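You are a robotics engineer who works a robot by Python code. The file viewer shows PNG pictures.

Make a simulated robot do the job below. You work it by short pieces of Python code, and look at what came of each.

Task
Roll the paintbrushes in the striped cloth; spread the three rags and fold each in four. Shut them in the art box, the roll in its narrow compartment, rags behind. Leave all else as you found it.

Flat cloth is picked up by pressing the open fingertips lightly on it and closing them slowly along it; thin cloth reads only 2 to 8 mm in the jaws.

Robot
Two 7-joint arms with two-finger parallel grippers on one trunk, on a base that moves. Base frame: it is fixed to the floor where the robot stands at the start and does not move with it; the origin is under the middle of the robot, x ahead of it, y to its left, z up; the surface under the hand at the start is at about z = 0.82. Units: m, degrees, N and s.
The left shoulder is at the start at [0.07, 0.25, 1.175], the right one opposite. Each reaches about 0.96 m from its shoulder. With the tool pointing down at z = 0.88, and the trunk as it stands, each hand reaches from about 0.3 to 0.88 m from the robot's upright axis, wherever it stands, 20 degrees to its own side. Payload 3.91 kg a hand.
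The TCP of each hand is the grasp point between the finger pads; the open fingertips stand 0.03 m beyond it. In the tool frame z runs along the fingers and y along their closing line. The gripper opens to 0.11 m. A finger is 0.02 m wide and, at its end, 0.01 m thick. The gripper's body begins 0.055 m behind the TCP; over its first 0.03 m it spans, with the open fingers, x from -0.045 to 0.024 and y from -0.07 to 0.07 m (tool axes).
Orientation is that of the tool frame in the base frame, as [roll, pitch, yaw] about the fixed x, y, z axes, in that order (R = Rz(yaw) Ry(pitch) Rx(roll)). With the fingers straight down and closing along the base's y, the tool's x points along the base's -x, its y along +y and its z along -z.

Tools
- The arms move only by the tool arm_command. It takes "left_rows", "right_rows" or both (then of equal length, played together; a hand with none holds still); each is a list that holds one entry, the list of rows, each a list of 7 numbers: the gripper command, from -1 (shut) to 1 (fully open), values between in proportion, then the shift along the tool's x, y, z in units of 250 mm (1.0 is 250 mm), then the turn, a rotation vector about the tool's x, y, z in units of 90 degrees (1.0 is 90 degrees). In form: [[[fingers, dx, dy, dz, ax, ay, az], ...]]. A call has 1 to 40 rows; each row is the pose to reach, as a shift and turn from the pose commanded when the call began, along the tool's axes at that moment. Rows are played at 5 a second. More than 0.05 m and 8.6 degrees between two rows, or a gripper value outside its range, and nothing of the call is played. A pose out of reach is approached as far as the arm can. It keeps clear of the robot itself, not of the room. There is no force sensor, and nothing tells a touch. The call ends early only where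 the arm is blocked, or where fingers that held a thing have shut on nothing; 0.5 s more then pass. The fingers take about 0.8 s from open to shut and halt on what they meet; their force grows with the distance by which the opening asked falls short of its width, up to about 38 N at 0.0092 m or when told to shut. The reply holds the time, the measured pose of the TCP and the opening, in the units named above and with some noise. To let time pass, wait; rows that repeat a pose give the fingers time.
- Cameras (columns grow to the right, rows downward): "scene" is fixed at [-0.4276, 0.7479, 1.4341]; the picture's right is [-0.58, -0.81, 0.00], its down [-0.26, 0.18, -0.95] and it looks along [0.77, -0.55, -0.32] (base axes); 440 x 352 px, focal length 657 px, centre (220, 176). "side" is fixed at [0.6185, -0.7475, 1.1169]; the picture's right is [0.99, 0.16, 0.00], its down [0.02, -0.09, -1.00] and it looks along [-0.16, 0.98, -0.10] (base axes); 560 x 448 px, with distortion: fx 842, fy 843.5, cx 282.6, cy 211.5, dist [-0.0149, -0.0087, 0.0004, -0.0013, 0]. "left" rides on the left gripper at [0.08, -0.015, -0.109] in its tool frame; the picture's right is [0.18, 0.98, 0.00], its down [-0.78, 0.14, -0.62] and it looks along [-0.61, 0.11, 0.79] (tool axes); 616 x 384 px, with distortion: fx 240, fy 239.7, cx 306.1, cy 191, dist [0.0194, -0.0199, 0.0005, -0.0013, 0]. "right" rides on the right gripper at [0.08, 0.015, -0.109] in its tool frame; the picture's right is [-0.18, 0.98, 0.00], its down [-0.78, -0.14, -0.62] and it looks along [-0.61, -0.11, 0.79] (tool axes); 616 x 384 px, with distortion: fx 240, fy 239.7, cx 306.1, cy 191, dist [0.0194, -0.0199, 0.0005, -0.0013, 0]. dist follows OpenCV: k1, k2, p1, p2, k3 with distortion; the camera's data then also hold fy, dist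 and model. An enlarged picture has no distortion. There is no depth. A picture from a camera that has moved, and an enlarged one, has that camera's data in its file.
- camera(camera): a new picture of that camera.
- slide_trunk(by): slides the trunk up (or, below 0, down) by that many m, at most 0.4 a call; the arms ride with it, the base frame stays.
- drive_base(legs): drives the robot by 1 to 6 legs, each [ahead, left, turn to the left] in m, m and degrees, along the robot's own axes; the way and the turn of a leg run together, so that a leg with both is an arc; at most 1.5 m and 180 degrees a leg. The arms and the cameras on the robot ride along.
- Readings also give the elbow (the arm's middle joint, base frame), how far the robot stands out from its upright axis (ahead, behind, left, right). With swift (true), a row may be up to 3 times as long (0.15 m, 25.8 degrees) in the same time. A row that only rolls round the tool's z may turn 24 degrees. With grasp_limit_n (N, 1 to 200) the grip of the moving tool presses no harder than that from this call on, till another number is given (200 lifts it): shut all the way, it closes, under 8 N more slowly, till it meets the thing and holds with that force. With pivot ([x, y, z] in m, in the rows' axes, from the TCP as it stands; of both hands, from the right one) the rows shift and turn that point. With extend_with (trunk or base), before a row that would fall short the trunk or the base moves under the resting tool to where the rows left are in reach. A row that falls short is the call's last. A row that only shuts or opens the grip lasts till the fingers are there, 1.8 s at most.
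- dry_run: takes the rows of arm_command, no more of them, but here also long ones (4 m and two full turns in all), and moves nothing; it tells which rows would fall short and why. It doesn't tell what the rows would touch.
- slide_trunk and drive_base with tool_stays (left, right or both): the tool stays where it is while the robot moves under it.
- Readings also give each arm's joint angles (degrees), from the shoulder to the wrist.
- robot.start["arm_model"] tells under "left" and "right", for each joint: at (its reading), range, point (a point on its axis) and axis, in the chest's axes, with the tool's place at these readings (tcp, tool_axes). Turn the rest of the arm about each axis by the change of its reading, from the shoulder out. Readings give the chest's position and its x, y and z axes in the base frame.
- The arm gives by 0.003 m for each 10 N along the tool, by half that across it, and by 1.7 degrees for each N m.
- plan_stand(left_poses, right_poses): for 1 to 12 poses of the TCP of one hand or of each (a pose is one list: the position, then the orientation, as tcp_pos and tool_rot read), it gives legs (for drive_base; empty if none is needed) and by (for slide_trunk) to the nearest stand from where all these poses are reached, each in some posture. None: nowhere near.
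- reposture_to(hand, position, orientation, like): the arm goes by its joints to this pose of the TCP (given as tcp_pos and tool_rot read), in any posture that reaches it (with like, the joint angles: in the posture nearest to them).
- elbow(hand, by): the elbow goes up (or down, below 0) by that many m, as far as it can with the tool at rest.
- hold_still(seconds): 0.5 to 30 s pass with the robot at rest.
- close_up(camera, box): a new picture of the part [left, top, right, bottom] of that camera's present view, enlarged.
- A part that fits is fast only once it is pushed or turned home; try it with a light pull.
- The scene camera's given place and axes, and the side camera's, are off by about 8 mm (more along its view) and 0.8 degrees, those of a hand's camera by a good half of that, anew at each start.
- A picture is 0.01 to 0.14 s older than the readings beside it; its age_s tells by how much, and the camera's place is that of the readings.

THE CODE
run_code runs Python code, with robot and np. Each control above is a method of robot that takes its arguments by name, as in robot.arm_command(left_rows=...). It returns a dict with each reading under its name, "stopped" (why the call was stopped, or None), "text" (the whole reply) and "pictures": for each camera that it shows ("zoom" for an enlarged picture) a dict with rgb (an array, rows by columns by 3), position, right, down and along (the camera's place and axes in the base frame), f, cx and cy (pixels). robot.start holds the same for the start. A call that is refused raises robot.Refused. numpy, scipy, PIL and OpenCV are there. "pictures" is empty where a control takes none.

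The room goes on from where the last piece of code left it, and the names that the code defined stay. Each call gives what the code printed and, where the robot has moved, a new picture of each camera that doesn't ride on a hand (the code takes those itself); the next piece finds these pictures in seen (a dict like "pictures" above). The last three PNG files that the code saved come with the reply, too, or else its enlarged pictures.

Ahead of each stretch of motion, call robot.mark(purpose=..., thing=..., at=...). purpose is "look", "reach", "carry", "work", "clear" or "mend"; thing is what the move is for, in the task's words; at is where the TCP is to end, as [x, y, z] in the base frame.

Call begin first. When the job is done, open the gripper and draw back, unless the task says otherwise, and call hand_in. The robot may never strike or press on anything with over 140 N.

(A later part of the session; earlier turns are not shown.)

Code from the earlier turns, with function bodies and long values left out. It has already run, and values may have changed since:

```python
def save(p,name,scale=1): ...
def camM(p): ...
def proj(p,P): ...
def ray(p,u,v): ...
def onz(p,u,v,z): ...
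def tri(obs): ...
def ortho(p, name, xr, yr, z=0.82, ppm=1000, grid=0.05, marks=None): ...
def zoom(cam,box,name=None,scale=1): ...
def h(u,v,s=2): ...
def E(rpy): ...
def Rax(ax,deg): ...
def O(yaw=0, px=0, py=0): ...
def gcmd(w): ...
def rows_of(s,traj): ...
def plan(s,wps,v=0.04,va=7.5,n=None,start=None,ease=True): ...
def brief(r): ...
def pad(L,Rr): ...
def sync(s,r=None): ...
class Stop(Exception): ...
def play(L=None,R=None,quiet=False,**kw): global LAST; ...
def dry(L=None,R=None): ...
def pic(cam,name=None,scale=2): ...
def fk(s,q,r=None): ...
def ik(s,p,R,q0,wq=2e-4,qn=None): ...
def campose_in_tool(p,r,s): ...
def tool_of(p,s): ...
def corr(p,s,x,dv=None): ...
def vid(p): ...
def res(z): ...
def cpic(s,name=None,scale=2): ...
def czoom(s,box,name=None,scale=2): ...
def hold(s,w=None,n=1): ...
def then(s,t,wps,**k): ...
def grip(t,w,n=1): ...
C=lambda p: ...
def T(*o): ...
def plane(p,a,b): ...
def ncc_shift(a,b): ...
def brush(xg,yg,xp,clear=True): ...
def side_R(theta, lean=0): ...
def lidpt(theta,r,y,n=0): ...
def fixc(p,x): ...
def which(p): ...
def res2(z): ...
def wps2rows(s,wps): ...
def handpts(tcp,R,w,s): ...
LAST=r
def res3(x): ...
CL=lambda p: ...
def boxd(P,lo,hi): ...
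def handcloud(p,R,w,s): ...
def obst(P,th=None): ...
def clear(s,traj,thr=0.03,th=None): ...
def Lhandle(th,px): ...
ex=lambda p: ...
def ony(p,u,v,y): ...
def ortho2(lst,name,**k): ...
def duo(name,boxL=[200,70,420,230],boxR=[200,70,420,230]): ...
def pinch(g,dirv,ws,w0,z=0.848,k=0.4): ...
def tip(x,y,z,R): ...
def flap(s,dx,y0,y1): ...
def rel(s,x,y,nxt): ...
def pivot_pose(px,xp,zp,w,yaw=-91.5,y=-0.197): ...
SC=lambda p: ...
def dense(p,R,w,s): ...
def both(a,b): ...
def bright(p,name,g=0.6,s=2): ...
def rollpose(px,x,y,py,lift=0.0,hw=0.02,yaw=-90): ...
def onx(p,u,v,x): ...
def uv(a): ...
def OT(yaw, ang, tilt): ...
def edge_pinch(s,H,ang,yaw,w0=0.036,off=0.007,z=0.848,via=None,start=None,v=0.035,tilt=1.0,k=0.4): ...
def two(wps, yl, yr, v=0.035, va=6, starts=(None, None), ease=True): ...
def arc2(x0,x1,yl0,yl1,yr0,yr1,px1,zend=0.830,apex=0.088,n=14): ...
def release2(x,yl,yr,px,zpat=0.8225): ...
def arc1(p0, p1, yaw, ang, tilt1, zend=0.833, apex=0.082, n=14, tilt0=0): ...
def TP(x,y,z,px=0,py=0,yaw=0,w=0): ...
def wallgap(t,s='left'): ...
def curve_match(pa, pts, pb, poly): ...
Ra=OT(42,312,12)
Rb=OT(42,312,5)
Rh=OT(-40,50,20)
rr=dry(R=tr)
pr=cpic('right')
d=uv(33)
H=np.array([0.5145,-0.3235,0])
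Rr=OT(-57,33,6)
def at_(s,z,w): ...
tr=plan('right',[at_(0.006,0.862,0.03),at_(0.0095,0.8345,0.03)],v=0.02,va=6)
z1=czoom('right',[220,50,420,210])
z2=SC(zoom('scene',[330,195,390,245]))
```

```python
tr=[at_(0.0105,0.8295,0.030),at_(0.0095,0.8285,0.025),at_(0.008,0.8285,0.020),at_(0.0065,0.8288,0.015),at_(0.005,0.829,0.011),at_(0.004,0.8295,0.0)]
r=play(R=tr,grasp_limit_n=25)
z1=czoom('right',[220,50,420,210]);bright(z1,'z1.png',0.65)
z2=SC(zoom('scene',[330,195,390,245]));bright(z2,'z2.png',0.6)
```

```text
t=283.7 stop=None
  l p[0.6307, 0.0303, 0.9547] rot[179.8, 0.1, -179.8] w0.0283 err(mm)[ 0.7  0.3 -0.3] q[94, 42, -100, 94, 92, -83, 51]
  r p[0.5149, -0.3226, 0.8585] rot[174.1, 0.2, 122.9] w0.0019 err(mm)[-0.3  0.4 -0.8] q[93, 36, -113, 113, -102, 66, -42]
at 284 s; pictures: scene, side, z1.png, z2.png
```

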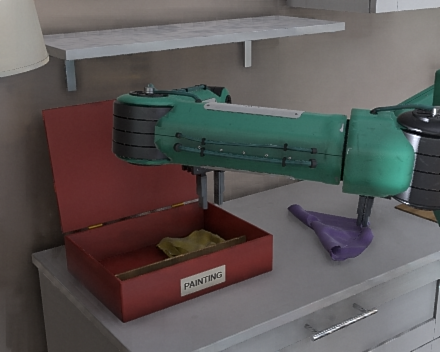

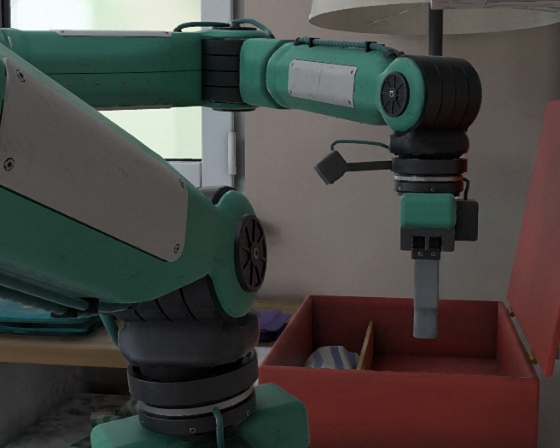

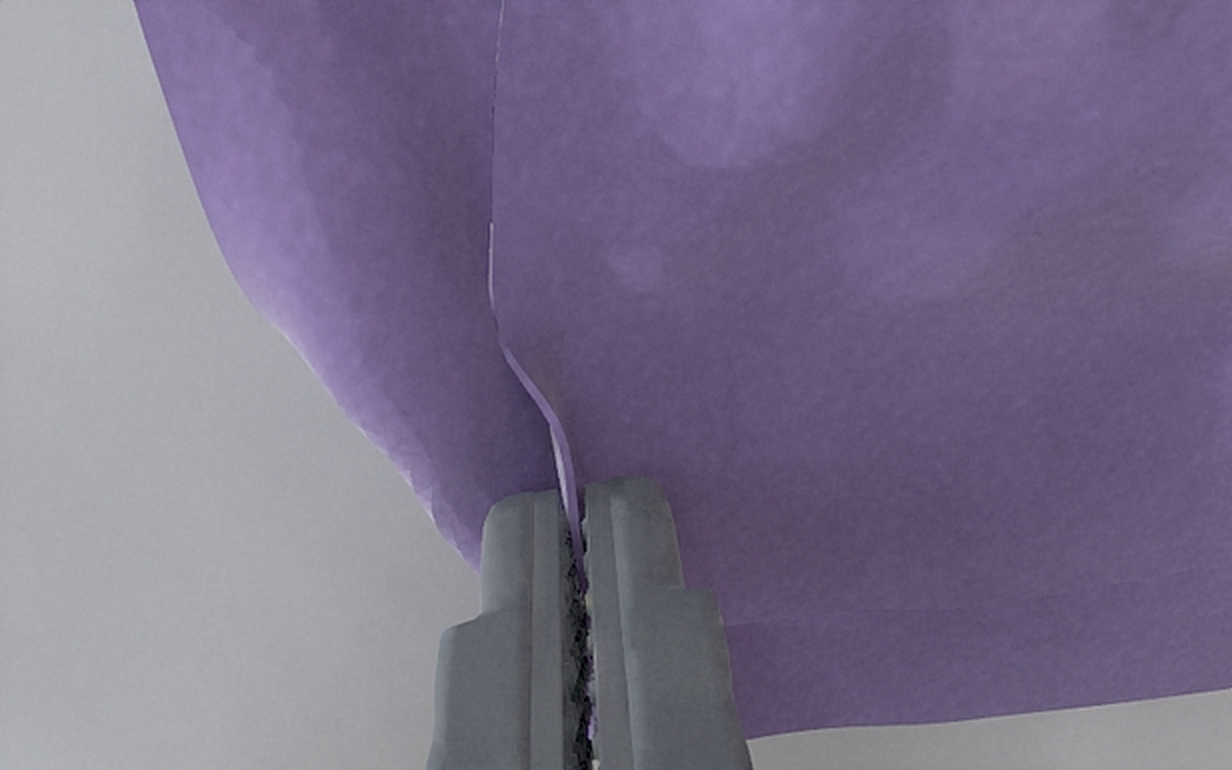

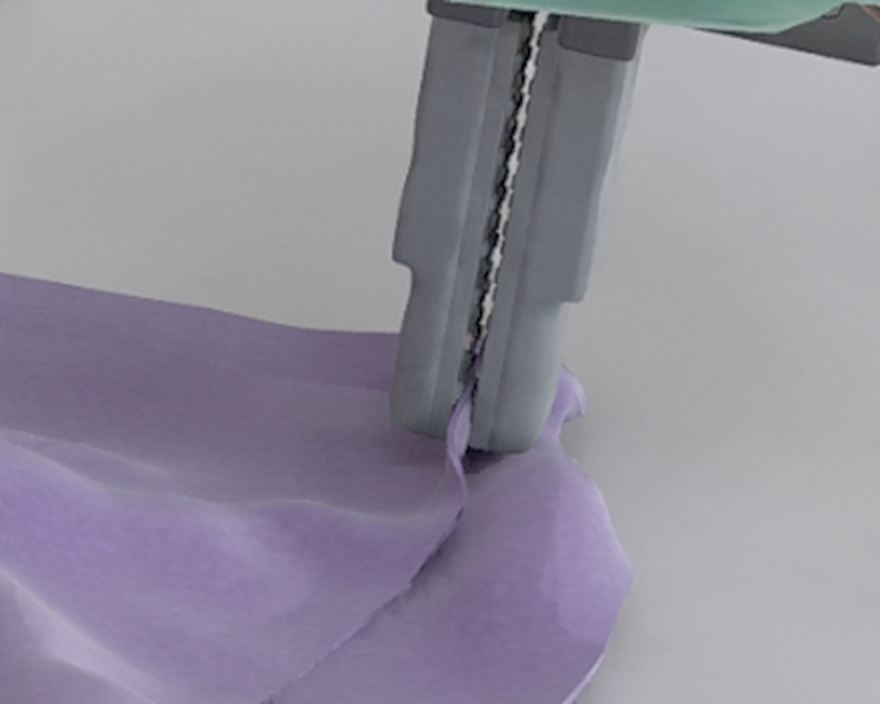

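```python
robot.mark(purpose='work',thing='purple rag',at=[0.62,-0.228,0.945])
Re=O(-40)
tr=plan('right',[(tip(0.530,-0.313,0.865,O(-55)),O(-55),0),(tip(0.575,-0.275,0.905,O(-47)),O(-47),0),(tip(0.62,-0.228,0.915,Re),Re,0)],v=0.022)
Rl=OT(25,295,1)
tl=hold('left',n=1)+plan('left',[(np.array([0.52,-0.02,0.965]),O(10),0.034),(np.array([0.44,-0.12,0.925]),Rl,0.034)],v=0.035)
clear('right',tr,0.04);clear('left',tl,0.04);d_=both(tl,tr);rr=dry(L=tl,R=tr)
```

```text
right n=10 {'fing-table': (0.022, 0)}
left n=10 {'fing-box': (0.026, 0)}
hands (0.029, 'body', 'cam', 8)
every row is in reach
at 284 s; pictures: scene, side
```

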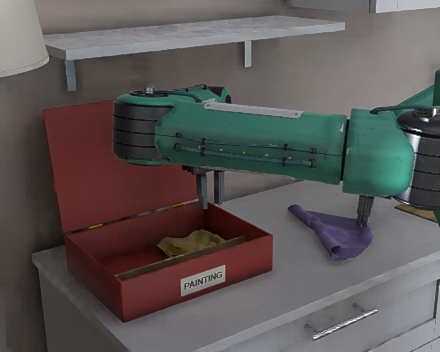

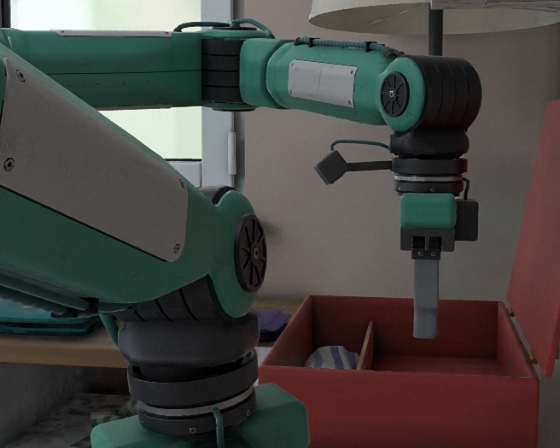

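```python
Re=O(-62)
tr=plan('right',[(tip(0.530,-0.313,0.865,O(-58)),O(-58),0),(tip(0.575,-0.278,0.905,O(-60)),O(-60),0),(tip(0.62,-0.235,0.915,Re),Re,0)],v=0.022)
tl=hold('left',n=1)+plan('left',[(np.array([0.50,0.0,0.965]),O(10),0.034),(np.array([0.43,-0.115,0.925]),Rl,0.034)],v=0.035)
d_=both(tl,tr);clear('left',tl,0.04);assert d_>0.04
r=play(L=tl,R=tr,grasp_limit_n=25)
pl=cpic('left');bright(pl,'pl.png',0.7)
pr=cpic('right');bright(pr,'pr.png',0.7)
z2=SC(zoom('scene',[270,170,390,270]));bright(z2,'z2.png',0.6)
```

```text
hands (0.066, 'body', 'cam', 7)
left n=10 {'fing-box': (0.026, 0)}
t=286.8 stop=None
  l p[0.4305, -0.1151, 0.9251] rot[-179.3, 0.0, -155.1] w0.0344 err(mm)[ 0.5 -0.1  0.1] q[94, 33, -102, 125, 86, -80, 117]
  r p[0.6204, -0.2349, 0.9449] rot[179.9, 0.0, 118.1] w0.0019 err(mm)[ 0.4  0.1 -0.1] q[98, 18, -105, 87, -82, 78, -52]
at 287 s; pictures: scene, side, pl.png, pr.png, z2.png
```

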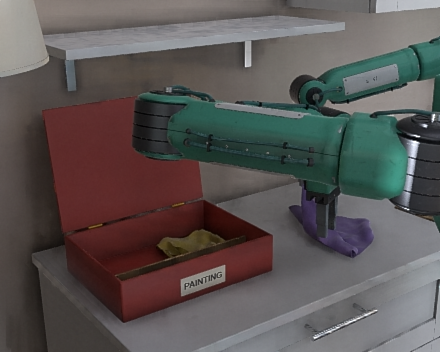

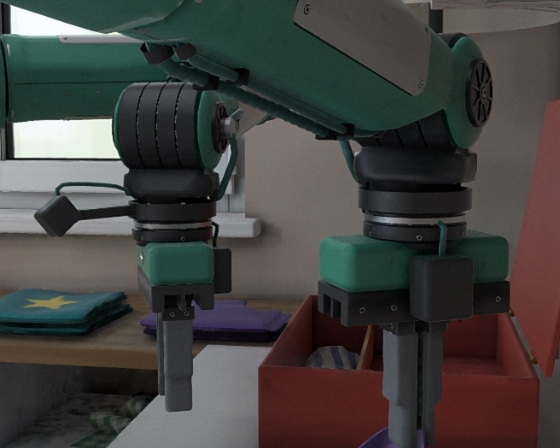

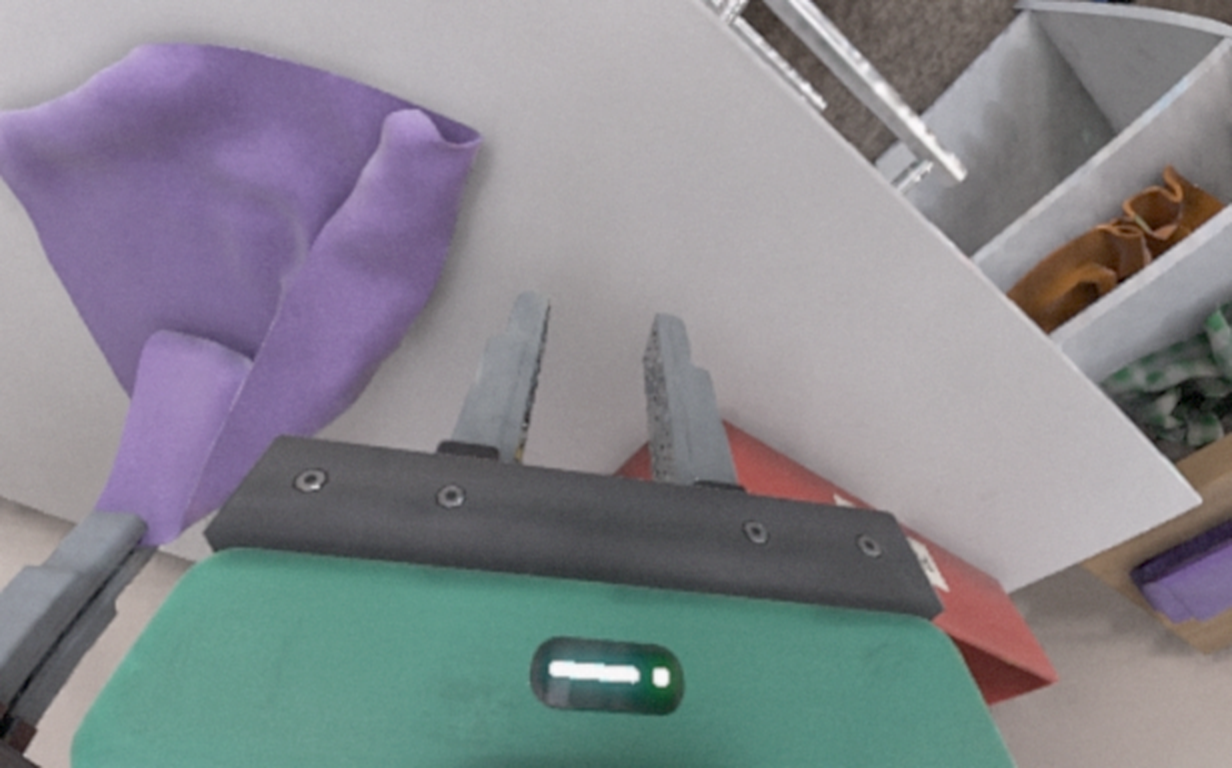

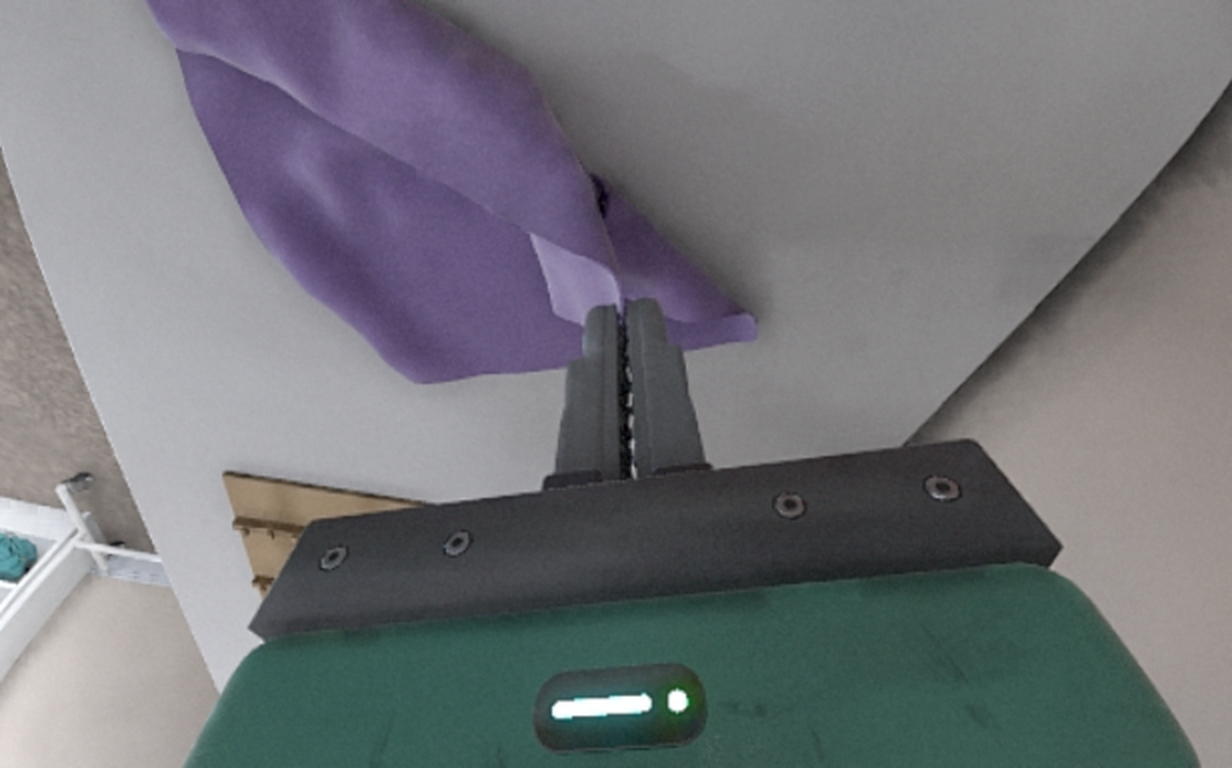

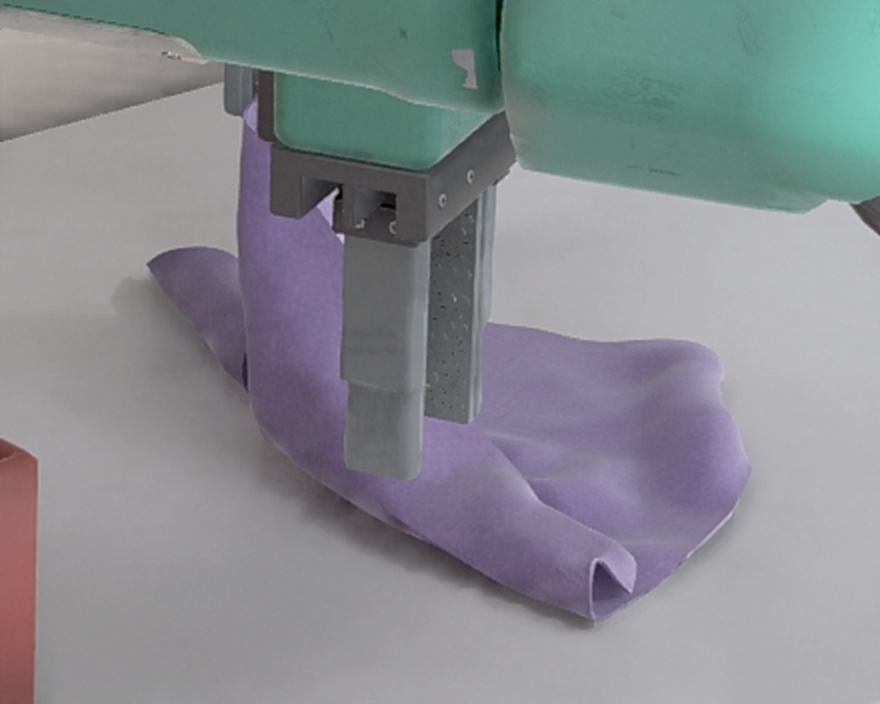

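```python
z1=czoom('left',[150,30,270,120]);bright(z1,'z1.png',0.65)
z2=SC(zoom('scene',[335,232,380,268]));bright(z2,'z2.png',0.6)
z3=czoom('left',[0,10,260,280]);bright(z3,'z3.png',0.65)
```

```text
at 287 s; pictures: z1.png, z2.png, z3.png
```

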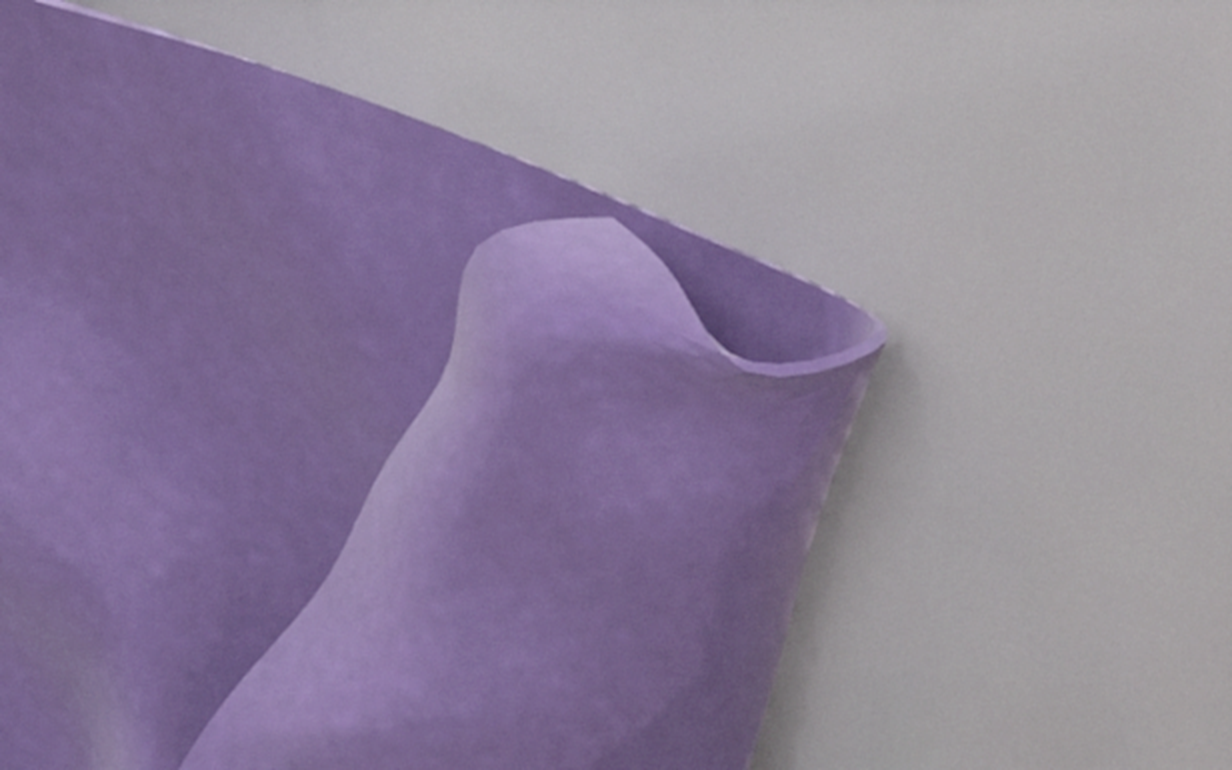

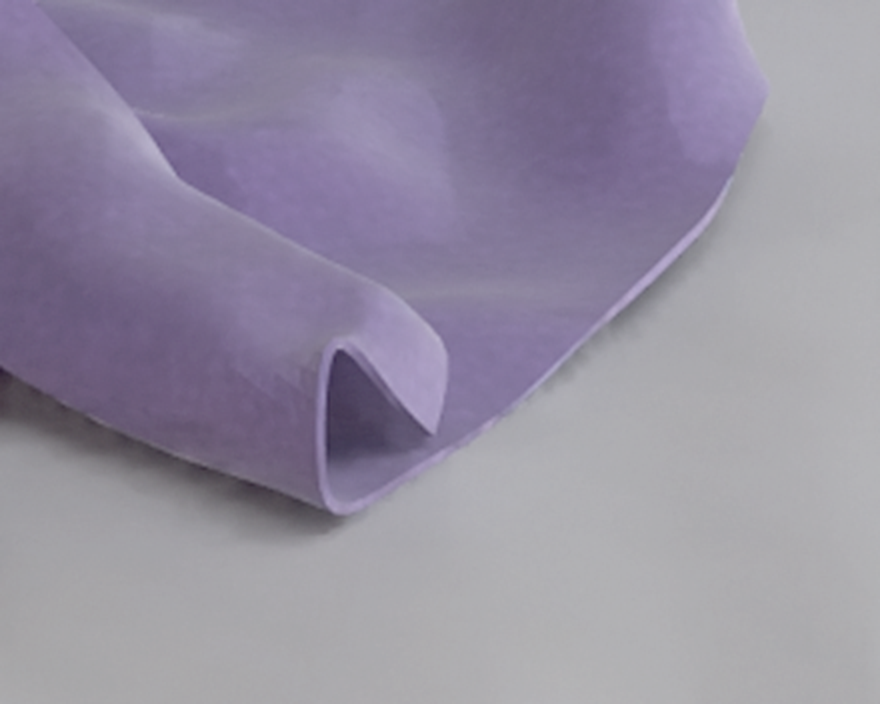

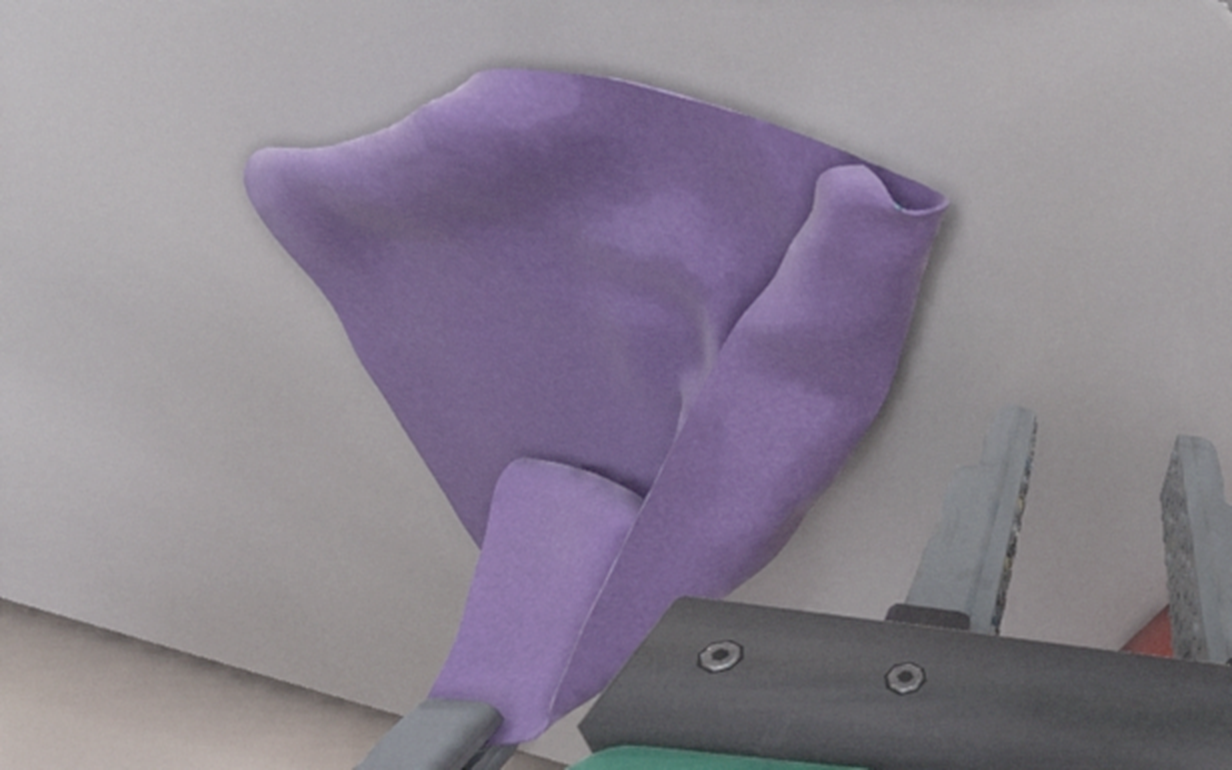

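```python
for nm,a_,b_ in [('ridge end',(745,368),(340,347)),('tip',(612,217),(433,433)),('P2 hem bend',(478,245),(447,355)),('foot',(882,328),(340,514))]:
    X,e=tri([(z1,*h(*a_)),(z2,*h(*b_))]);print(nm,X.round(4),round(e[0],4))
_=curve_match(z1,[(455,340),(400,440),(330,575)],z2,[(447,355),(420,312),(380,283),(280,235),(180,180),(110,95)])
print(onz(z1,*h(800,570),0.823).round(4),onz(z1,*h(752,760),0.823).round(4))
```

```text
ridge end [ 0.4252 -0.1904  0.8388] 0.0015
tip [ 0.4266 -0.2077  0.823 ] 0.0012
P2 hem bend [ 0.4338 -0.2162  0.8272] 0.0019
foot [ 0.4192 -0.184   0.8236] 0.0025
(455, 340) [ 0.441  -0.2123  0.8349] 0.0
(400, 440) [ 0.4528 -0.2139  0.834 ] 0.0
(330, 575) [ 0.469  -0.2155  0.8339] 0.0
[ 0.4467 -0.1795  0.823 ] [ 0.4681 -0.1754  0.823 ]
at 287 s; pictures: none, as the robot has not moved
```

```python
Re=O(-62)
tr=plan('right',[(tip(0.628,-0.195,0.935,Re),Re,0),(tip(0.628,-0.155,0.955,Re),Re,0)],v=0.02)
d_=both(hold('left'),tr);clear('right',tr,0.05);assert d_>0.035
r=play(R=tr,grasp_limit_n=25)
z3=czoom('left',[0,10,300,280]);bright(z3,'z3.png',0.65)
z2=SC(zoom('scene',[270,170,390,270]));bright(z2,'z2.png',0.6)
```

```text
hands (0.075, 'body', 'body', 5)
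right n=6 {'wrist-shelf': (0.02, 5)}
t=288.5 stop=None
  l p[0.4305, -0.1148, 0.9251] rot[-179.3, 0.0, -155.1] w0.0344 err(mm)[0.5 0.2 0.1] q[94, 33, -102, 125, 86, -80, 117]
  r p[0.6283, -0.1542, 0.9852] rot[179.9, 0.0, 118.0] w0.0019 err(mm)[0.3 0.8 0.2] q[99, 8, -102, 77, -79, 82, -51]
at 289 s; pictures: scene, side, z3.png, z2.png
```

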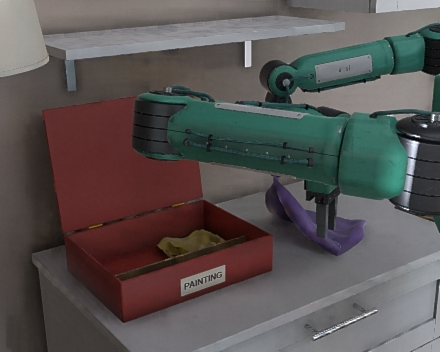

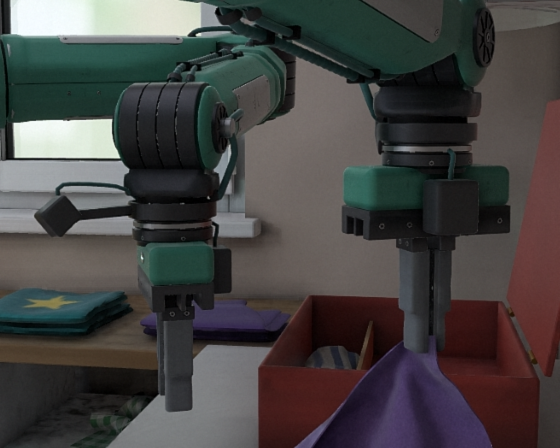

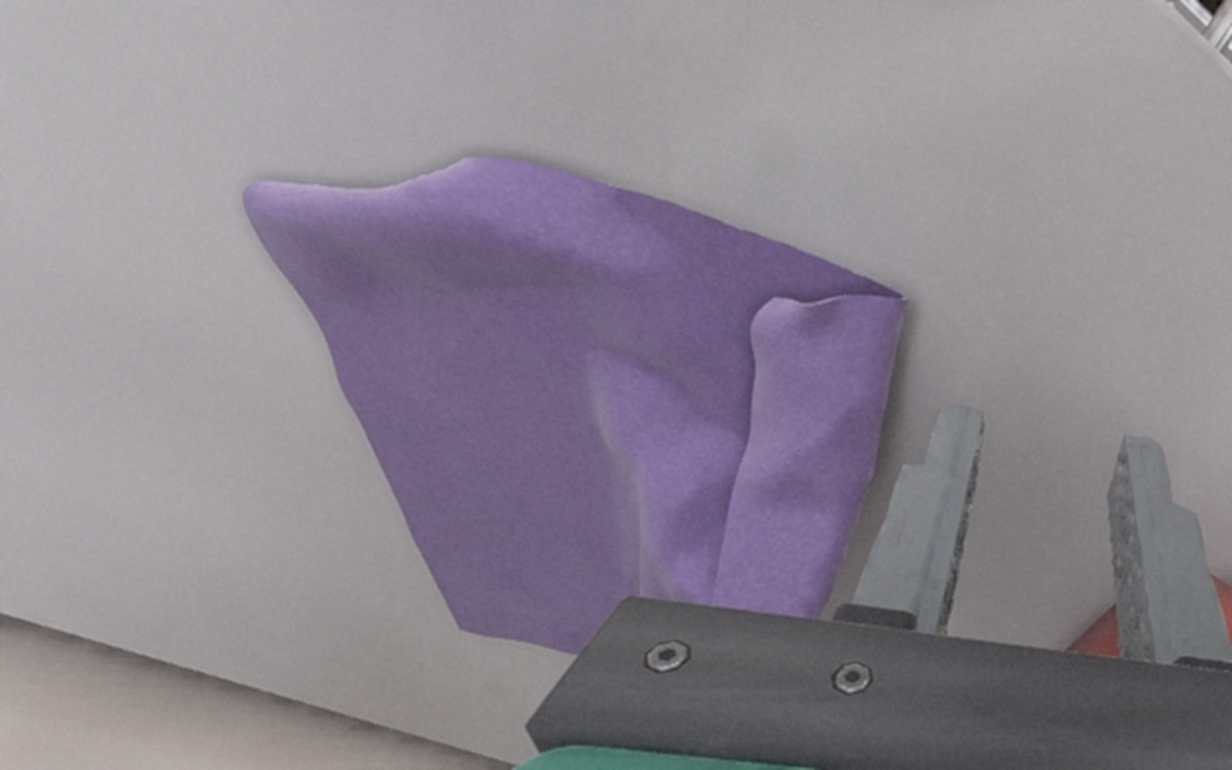

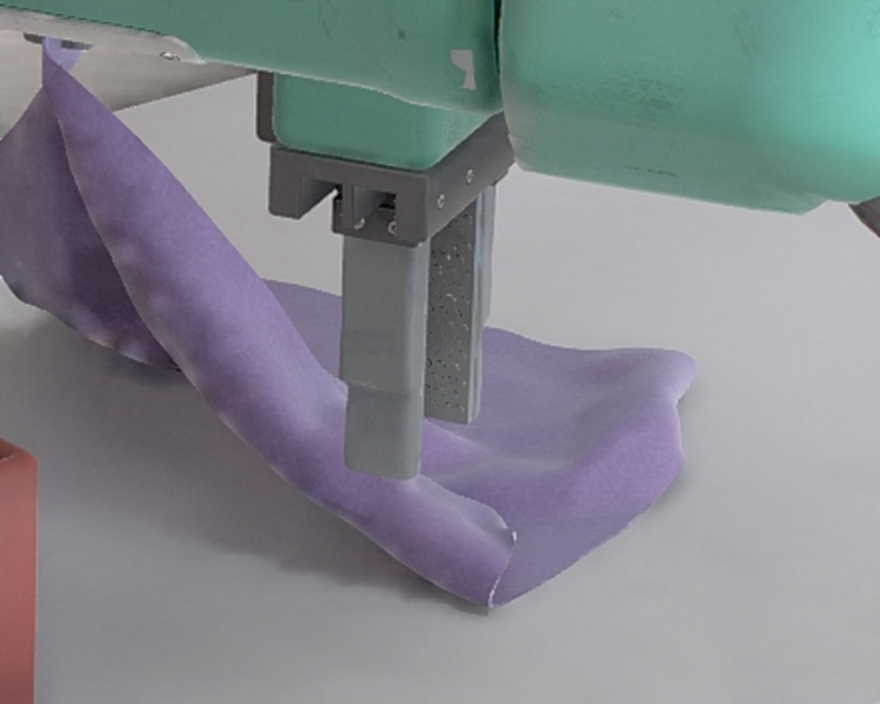

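```python
z1=czoom('left',[170,70,280,160]);bright(z1,'z1.png',0.65)
z2=SC(zoom('scene',[318,230,363,266]));bright(z2,'z2.png',0.6)
print(LAST['right_elbow'],LAST['left_elbow'])
```

```text
[0.4641, -0.487, 1.2251] [0.416, 0.251, 1.1821]
at 289 s; pictures: z1.png, z2.png
```

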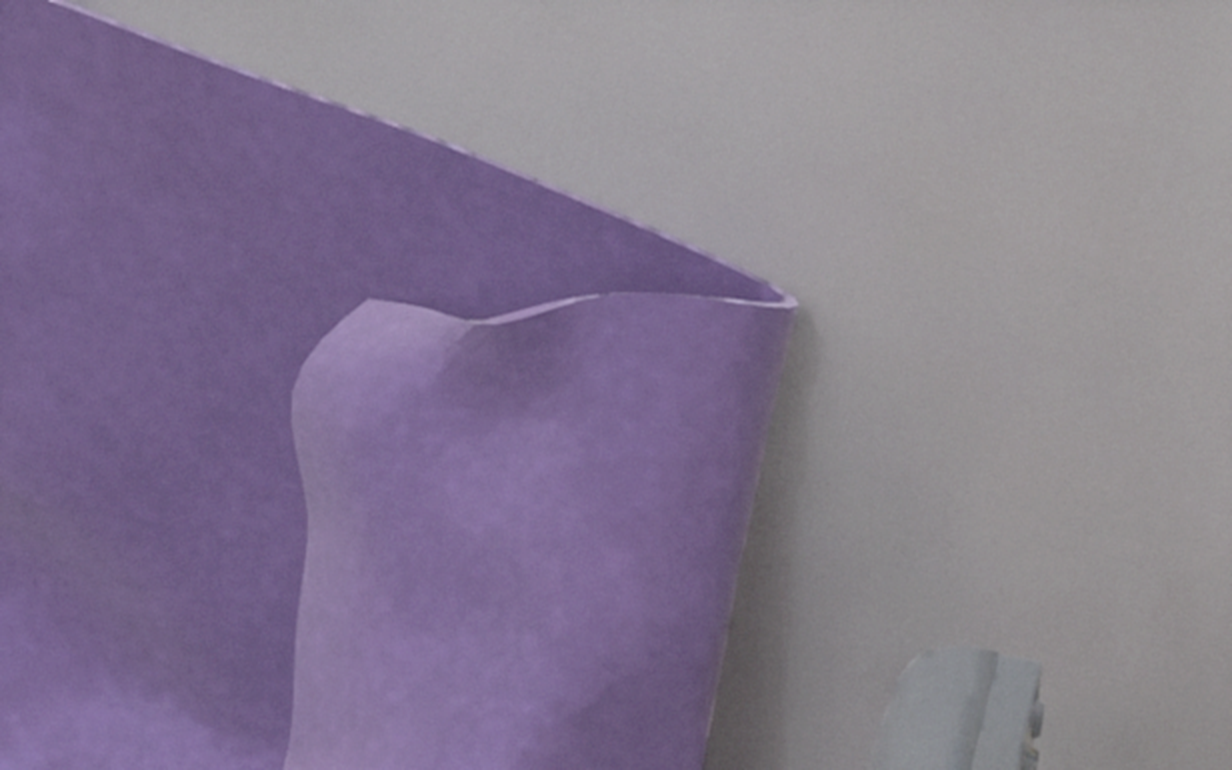

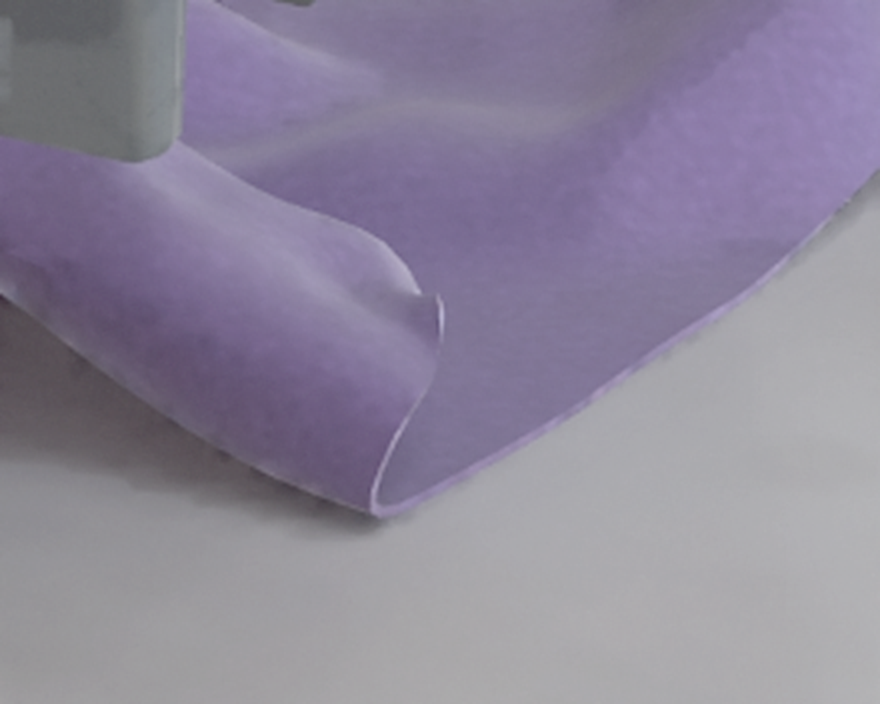

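```python
for nm,a_,b_ in [('ridge end',(470,321),(438,296)),('foot',(797,303),(376,514))]:
    X,e=tri([(z1,*h(*a_)),(z2,*h(*b_))]);print(nm,X.round(4),round(e[0],4))
_=curve_match(z1,[(600,295),(700,297)],z2,[(438,296),(442,335),(430,380),(400,430),(380,470),(374,500)])
_=curve_match(z1,[(293,400),(308,520),(298,640),(286,765)],z2,[(420,292),(405,262),(375,235),(320,212),(260,188),(180,140)])
for z in (0.823,0.83): print(onz(z1,*h(368,299),z).round(4))
print(onz(z1,*h(740,560),0.824).round(4),onz(z1,*h(706,760),0.824).round(4))
```

```text
ridge end [ 0.4596 -0.1909  0.8364] 0.0011
foot [ 0.4444 -0.1664  0.8235] 0.0017
(600, 295) [ 0.4481 -0.1805  0.842 ] 0.0
(700, 297) [ 0.4405 -0.1725  0.8469] 0.0
(293, 400) [ 0.4811 -0.2027  0.8325] 0.0
(308, 520) [ 0.491  -0.1966  0.8356] 0.0
(298, 640) [ 0.5012 -0.1926  0.8396] 0.0011
(286, 765) [ 0.5058 -0.1899  0.8436] 0.0077
[ 0.4719 -0.2018  0.823 ]
[ 0.468  -0.2005  0.83  ]
[ 0.4752 -0.1577  0.824 ] [ 0.5012 -0.1497  0.824 ]
at 289 s; pictures: none, as the robot has not moved
```

```python
print('P4',onz(z3,*h(460,628),0.821).round(4),'P3 roll',onz(z3,*h(245,195),0.83).round(4),onz(z3,*h(470,158),0.821).round(4))
zs=SC(zoom('scene',[270,170,390,270]))
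_=curve_match(z3,[(752,330),(750,420),(738,480),(725,540),(715,595)],zs,[(505,522),(470,497),(425,475),(345,385),(310,355),(262,280),(200,205),(130,130),(75,75)])
_=curve_match(z3,[(895,370),(875,470),(850,540),(822,615)],zs,[(490,605),(440,578),(380,535),(320,500),(270,460),(200,390),(140,310)])
pr=cpic('right');bright(pr,'pr.png',0.65)
sd=zoom('side',[280,320,500,448],None);bright(sd,'sd.png',0.6)
```

```text
P4 [ 0.7284 -0.2744  0.821 ] P3 roll [ 0.531  -0.3396  0.83  ] [ 0.4859 -0.2908  0.821 ]
(752, 330) [ 0.4819 -0.2026  0.8317] 0.0
(750, 420) [ 0.5047 -0.1901  0.8454] 0.0
(738, 480) [ 0.5189 -0.1839  0.8591] 0.0
(725, 540) [ 0.5356 -0.1782  0.8704] 0.0
(715, 595) [ 0.5444 -0.172   0.8858] 0.0
(895, 370) [ 0.4665 -0.158   0.8324] 0.0
(875, 470) [ 0.4989 -0.1471  0.8445] 0.0
(850, 540) [ 0.524  -0.1423  0.8559] 0.0001
(822, 615) [ 0.5491 -0.1377  0.8718] 0.0
at 289 s; pictures: pr.png, sd.png
```

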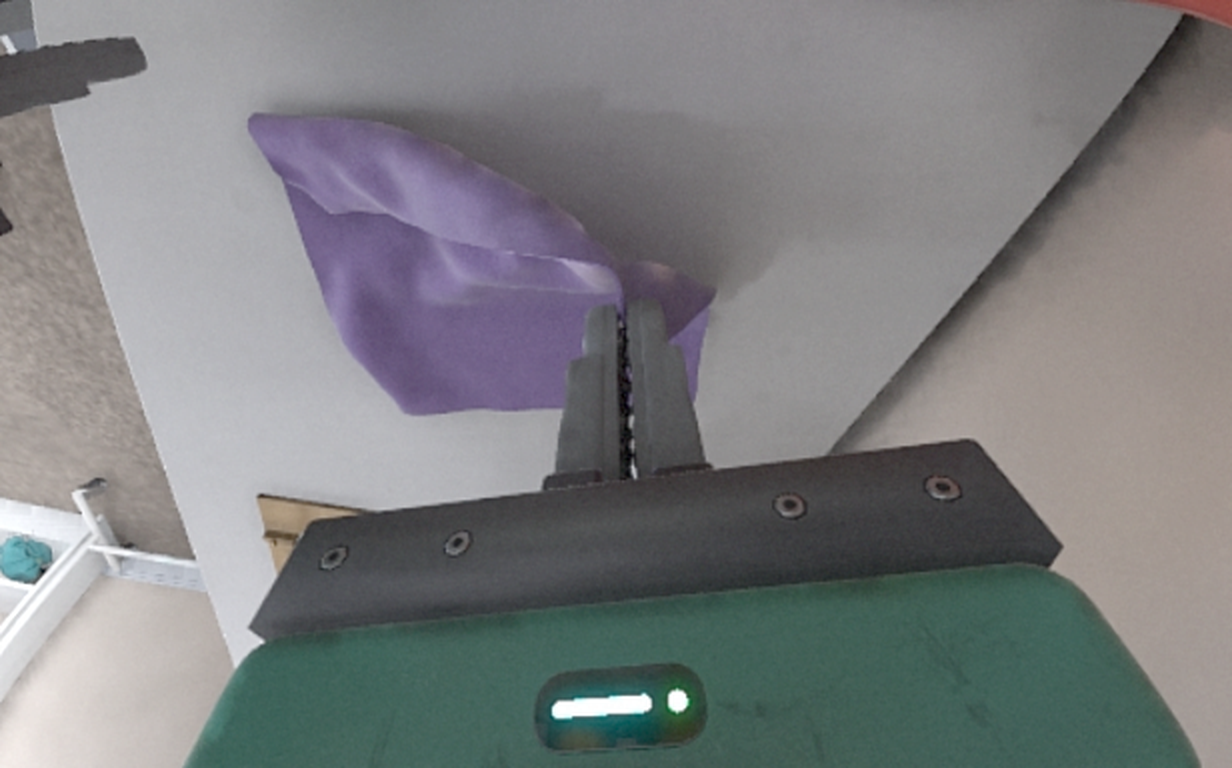

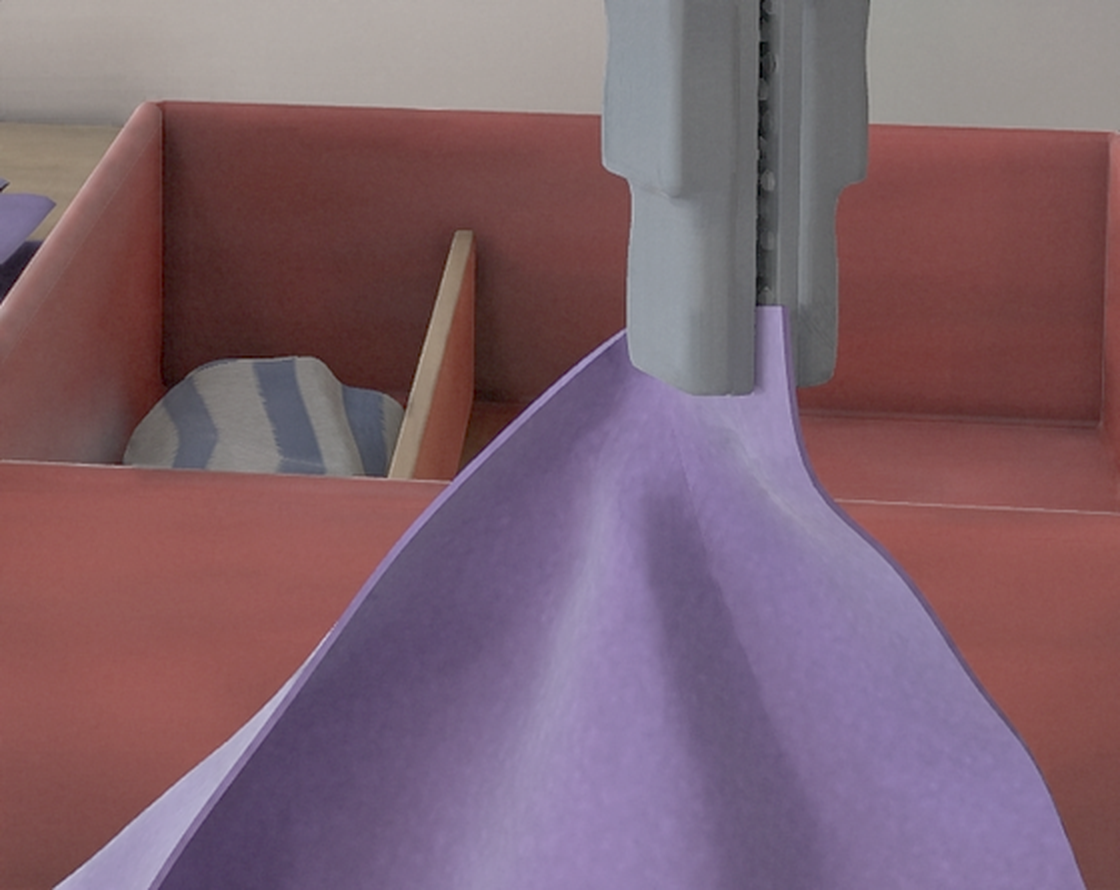

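```python
robot.mark(purpose='reach',thing='purple rag',at=[0.482,-0.185,0.858])
u_=uv(107);Hc=np.array([0.4875,-0.199,0]);a_=20;Rl=OT(17,107,a_)
def sc_(uA,zA,w,a=20):
    Rl=OT(17,107,a);C=Hc+u_*(uA+w/2*np.cos(np.radians(a)))+np.array([0,0,zA+w/2*np.sin(np.radians(a))]);return (tip(*C,Rl),Rl,w)
tl=plan('left',[sc_(-0.012,0.865,0.038),sc_(-0.008,0.8275,0.038)],v=0.025,va=6)
d_=both(tl,hold('right'));clear('left',tl,0.03);rr=dry(L=tl)
assert d_>0.02 and 'every row' in rr['text']
r=play(L=tl,grasp_limit_n=25)
z1=czoom('left',[200,60,400,220]);bright(z1,'z1.png',0.65)
z2=SC(zoom('scene',[310,215,365,262]));bright(z2,'z2.png',0.6)
```

```text
hands (0.033, 'wrist', 'body', 4)
left n=8 {'fing-table': (0.008, 7)}
every row is in reach
t=290.8 stop=None
  l p[0.4883, -0.1991, 0.862] rot[160.0, -0.2, -162.9] w0.0372 err(mm)[ 0.7  0.3 -0.2] q[90, 8, -108, 96, 93, -91, 104]
  r p[0.6283, -0.1555, 0.985] rot[179.9, 0.0, 118.1] w0.0019 err(mm)[ 0.3 -0.5  0. ] q[99, 8, -102, 77, -79, 82, -51]
at 291 s; pictures: scene, side, z1.png, z2.png
```

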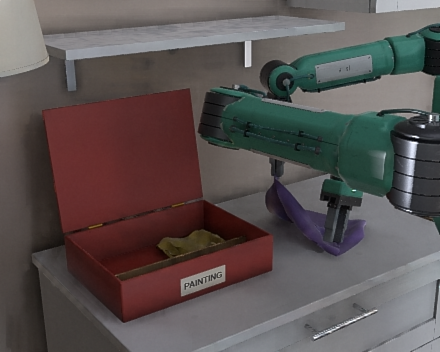

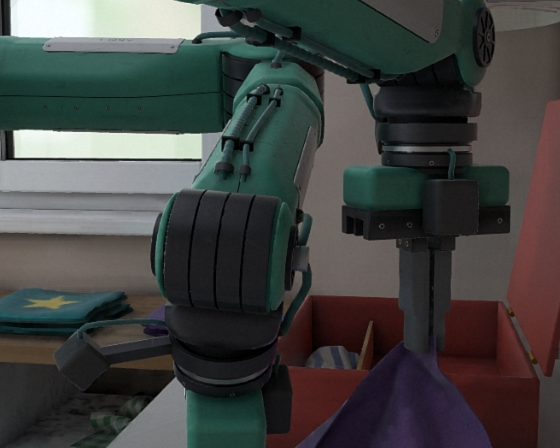

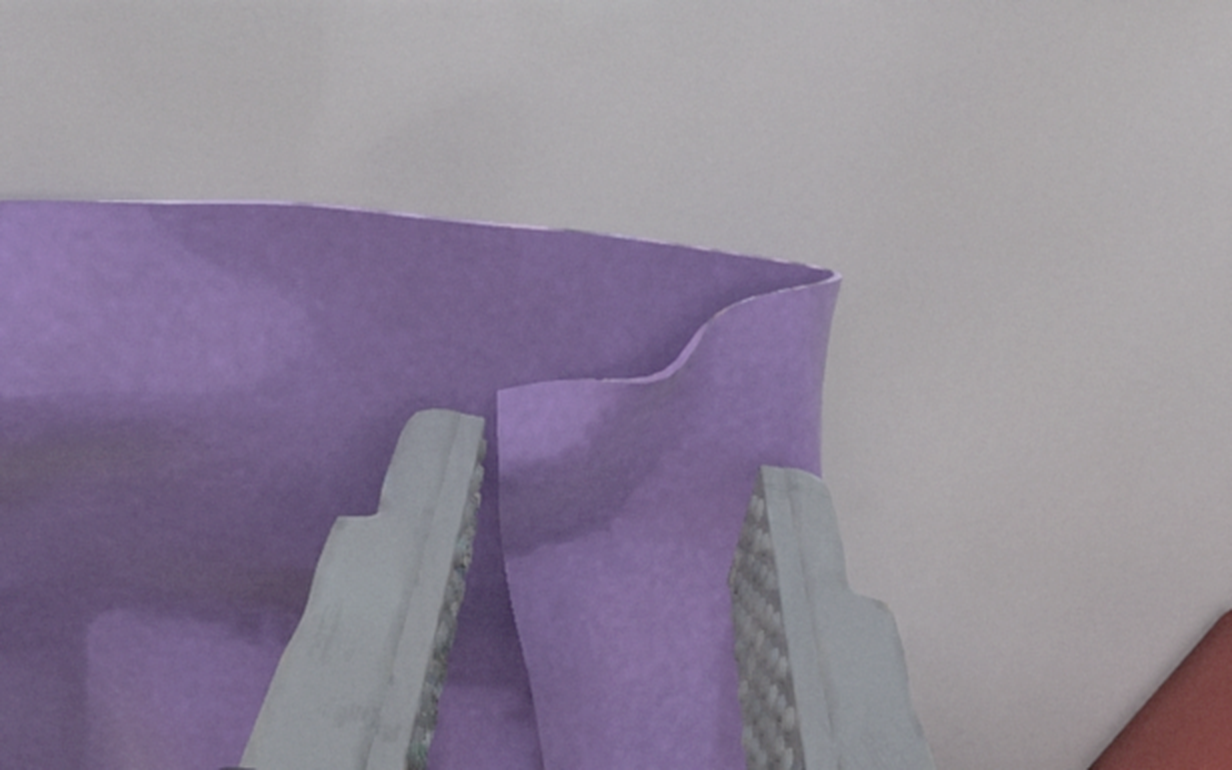

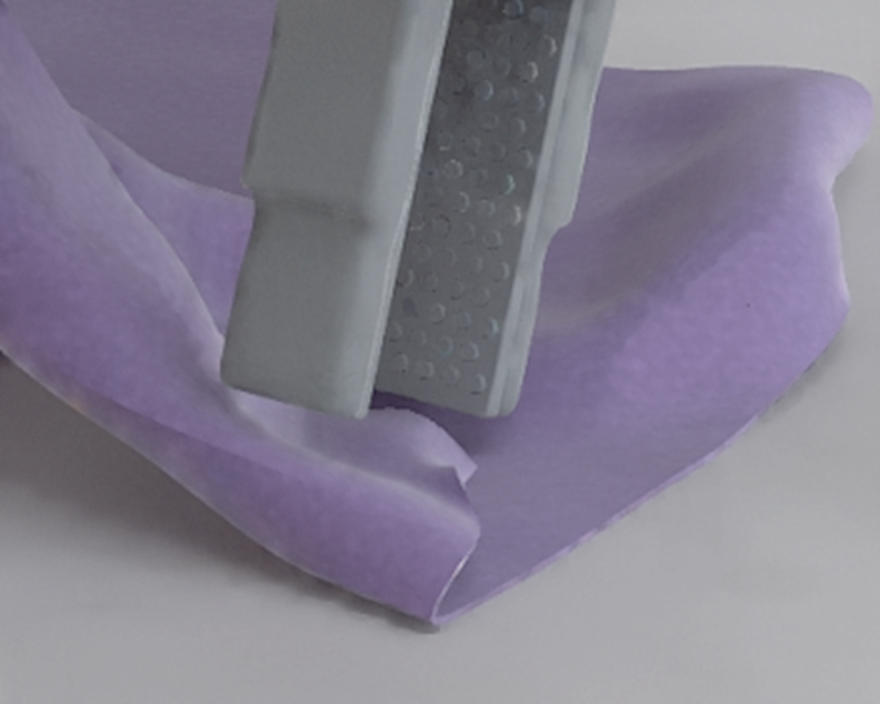

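```python
tl=[sc_(-0.006,0.8262,0.036),sc_(-0.001,0.8262,0.031),sc_(0.004,0.8265,0.026),sc_(0.009,0.827,0.021,18),sc_(0.0135,0.8275,0.016,15),sc_(0.018,0.828,0.011,12),sc_(0.0255,0.8285,0.0,10)]
r=play(L=tl,grasp_limit_n=25)
z1=czoom('left',[200,60,400,220]);bright(z1,'z1.png',0.65)
z2=SC(zoom('scene',[310,215,365,262]));bright(z2,'z2.png',0.6)
```

```text
t=292.6 stop=None
  l p[0.4827, -0.1791, 0.858] rot[170.1, -0.1, -163.0] w0.0000 err(mm)[ 1.1  0.5 -0. ] q[89, 16, -107, 104, 88, -83, 105]
  r p[0.6283, -0.1555, 0.9848] rot[179.9, 0.0, 118.1] w0.0019 err(mm)[ 0.3 -0.5 -0.2] q[99, 8, -102, 77, -79, 82, -51]
at 293 s; pictures: scene, side, z1.png, z2.png
```

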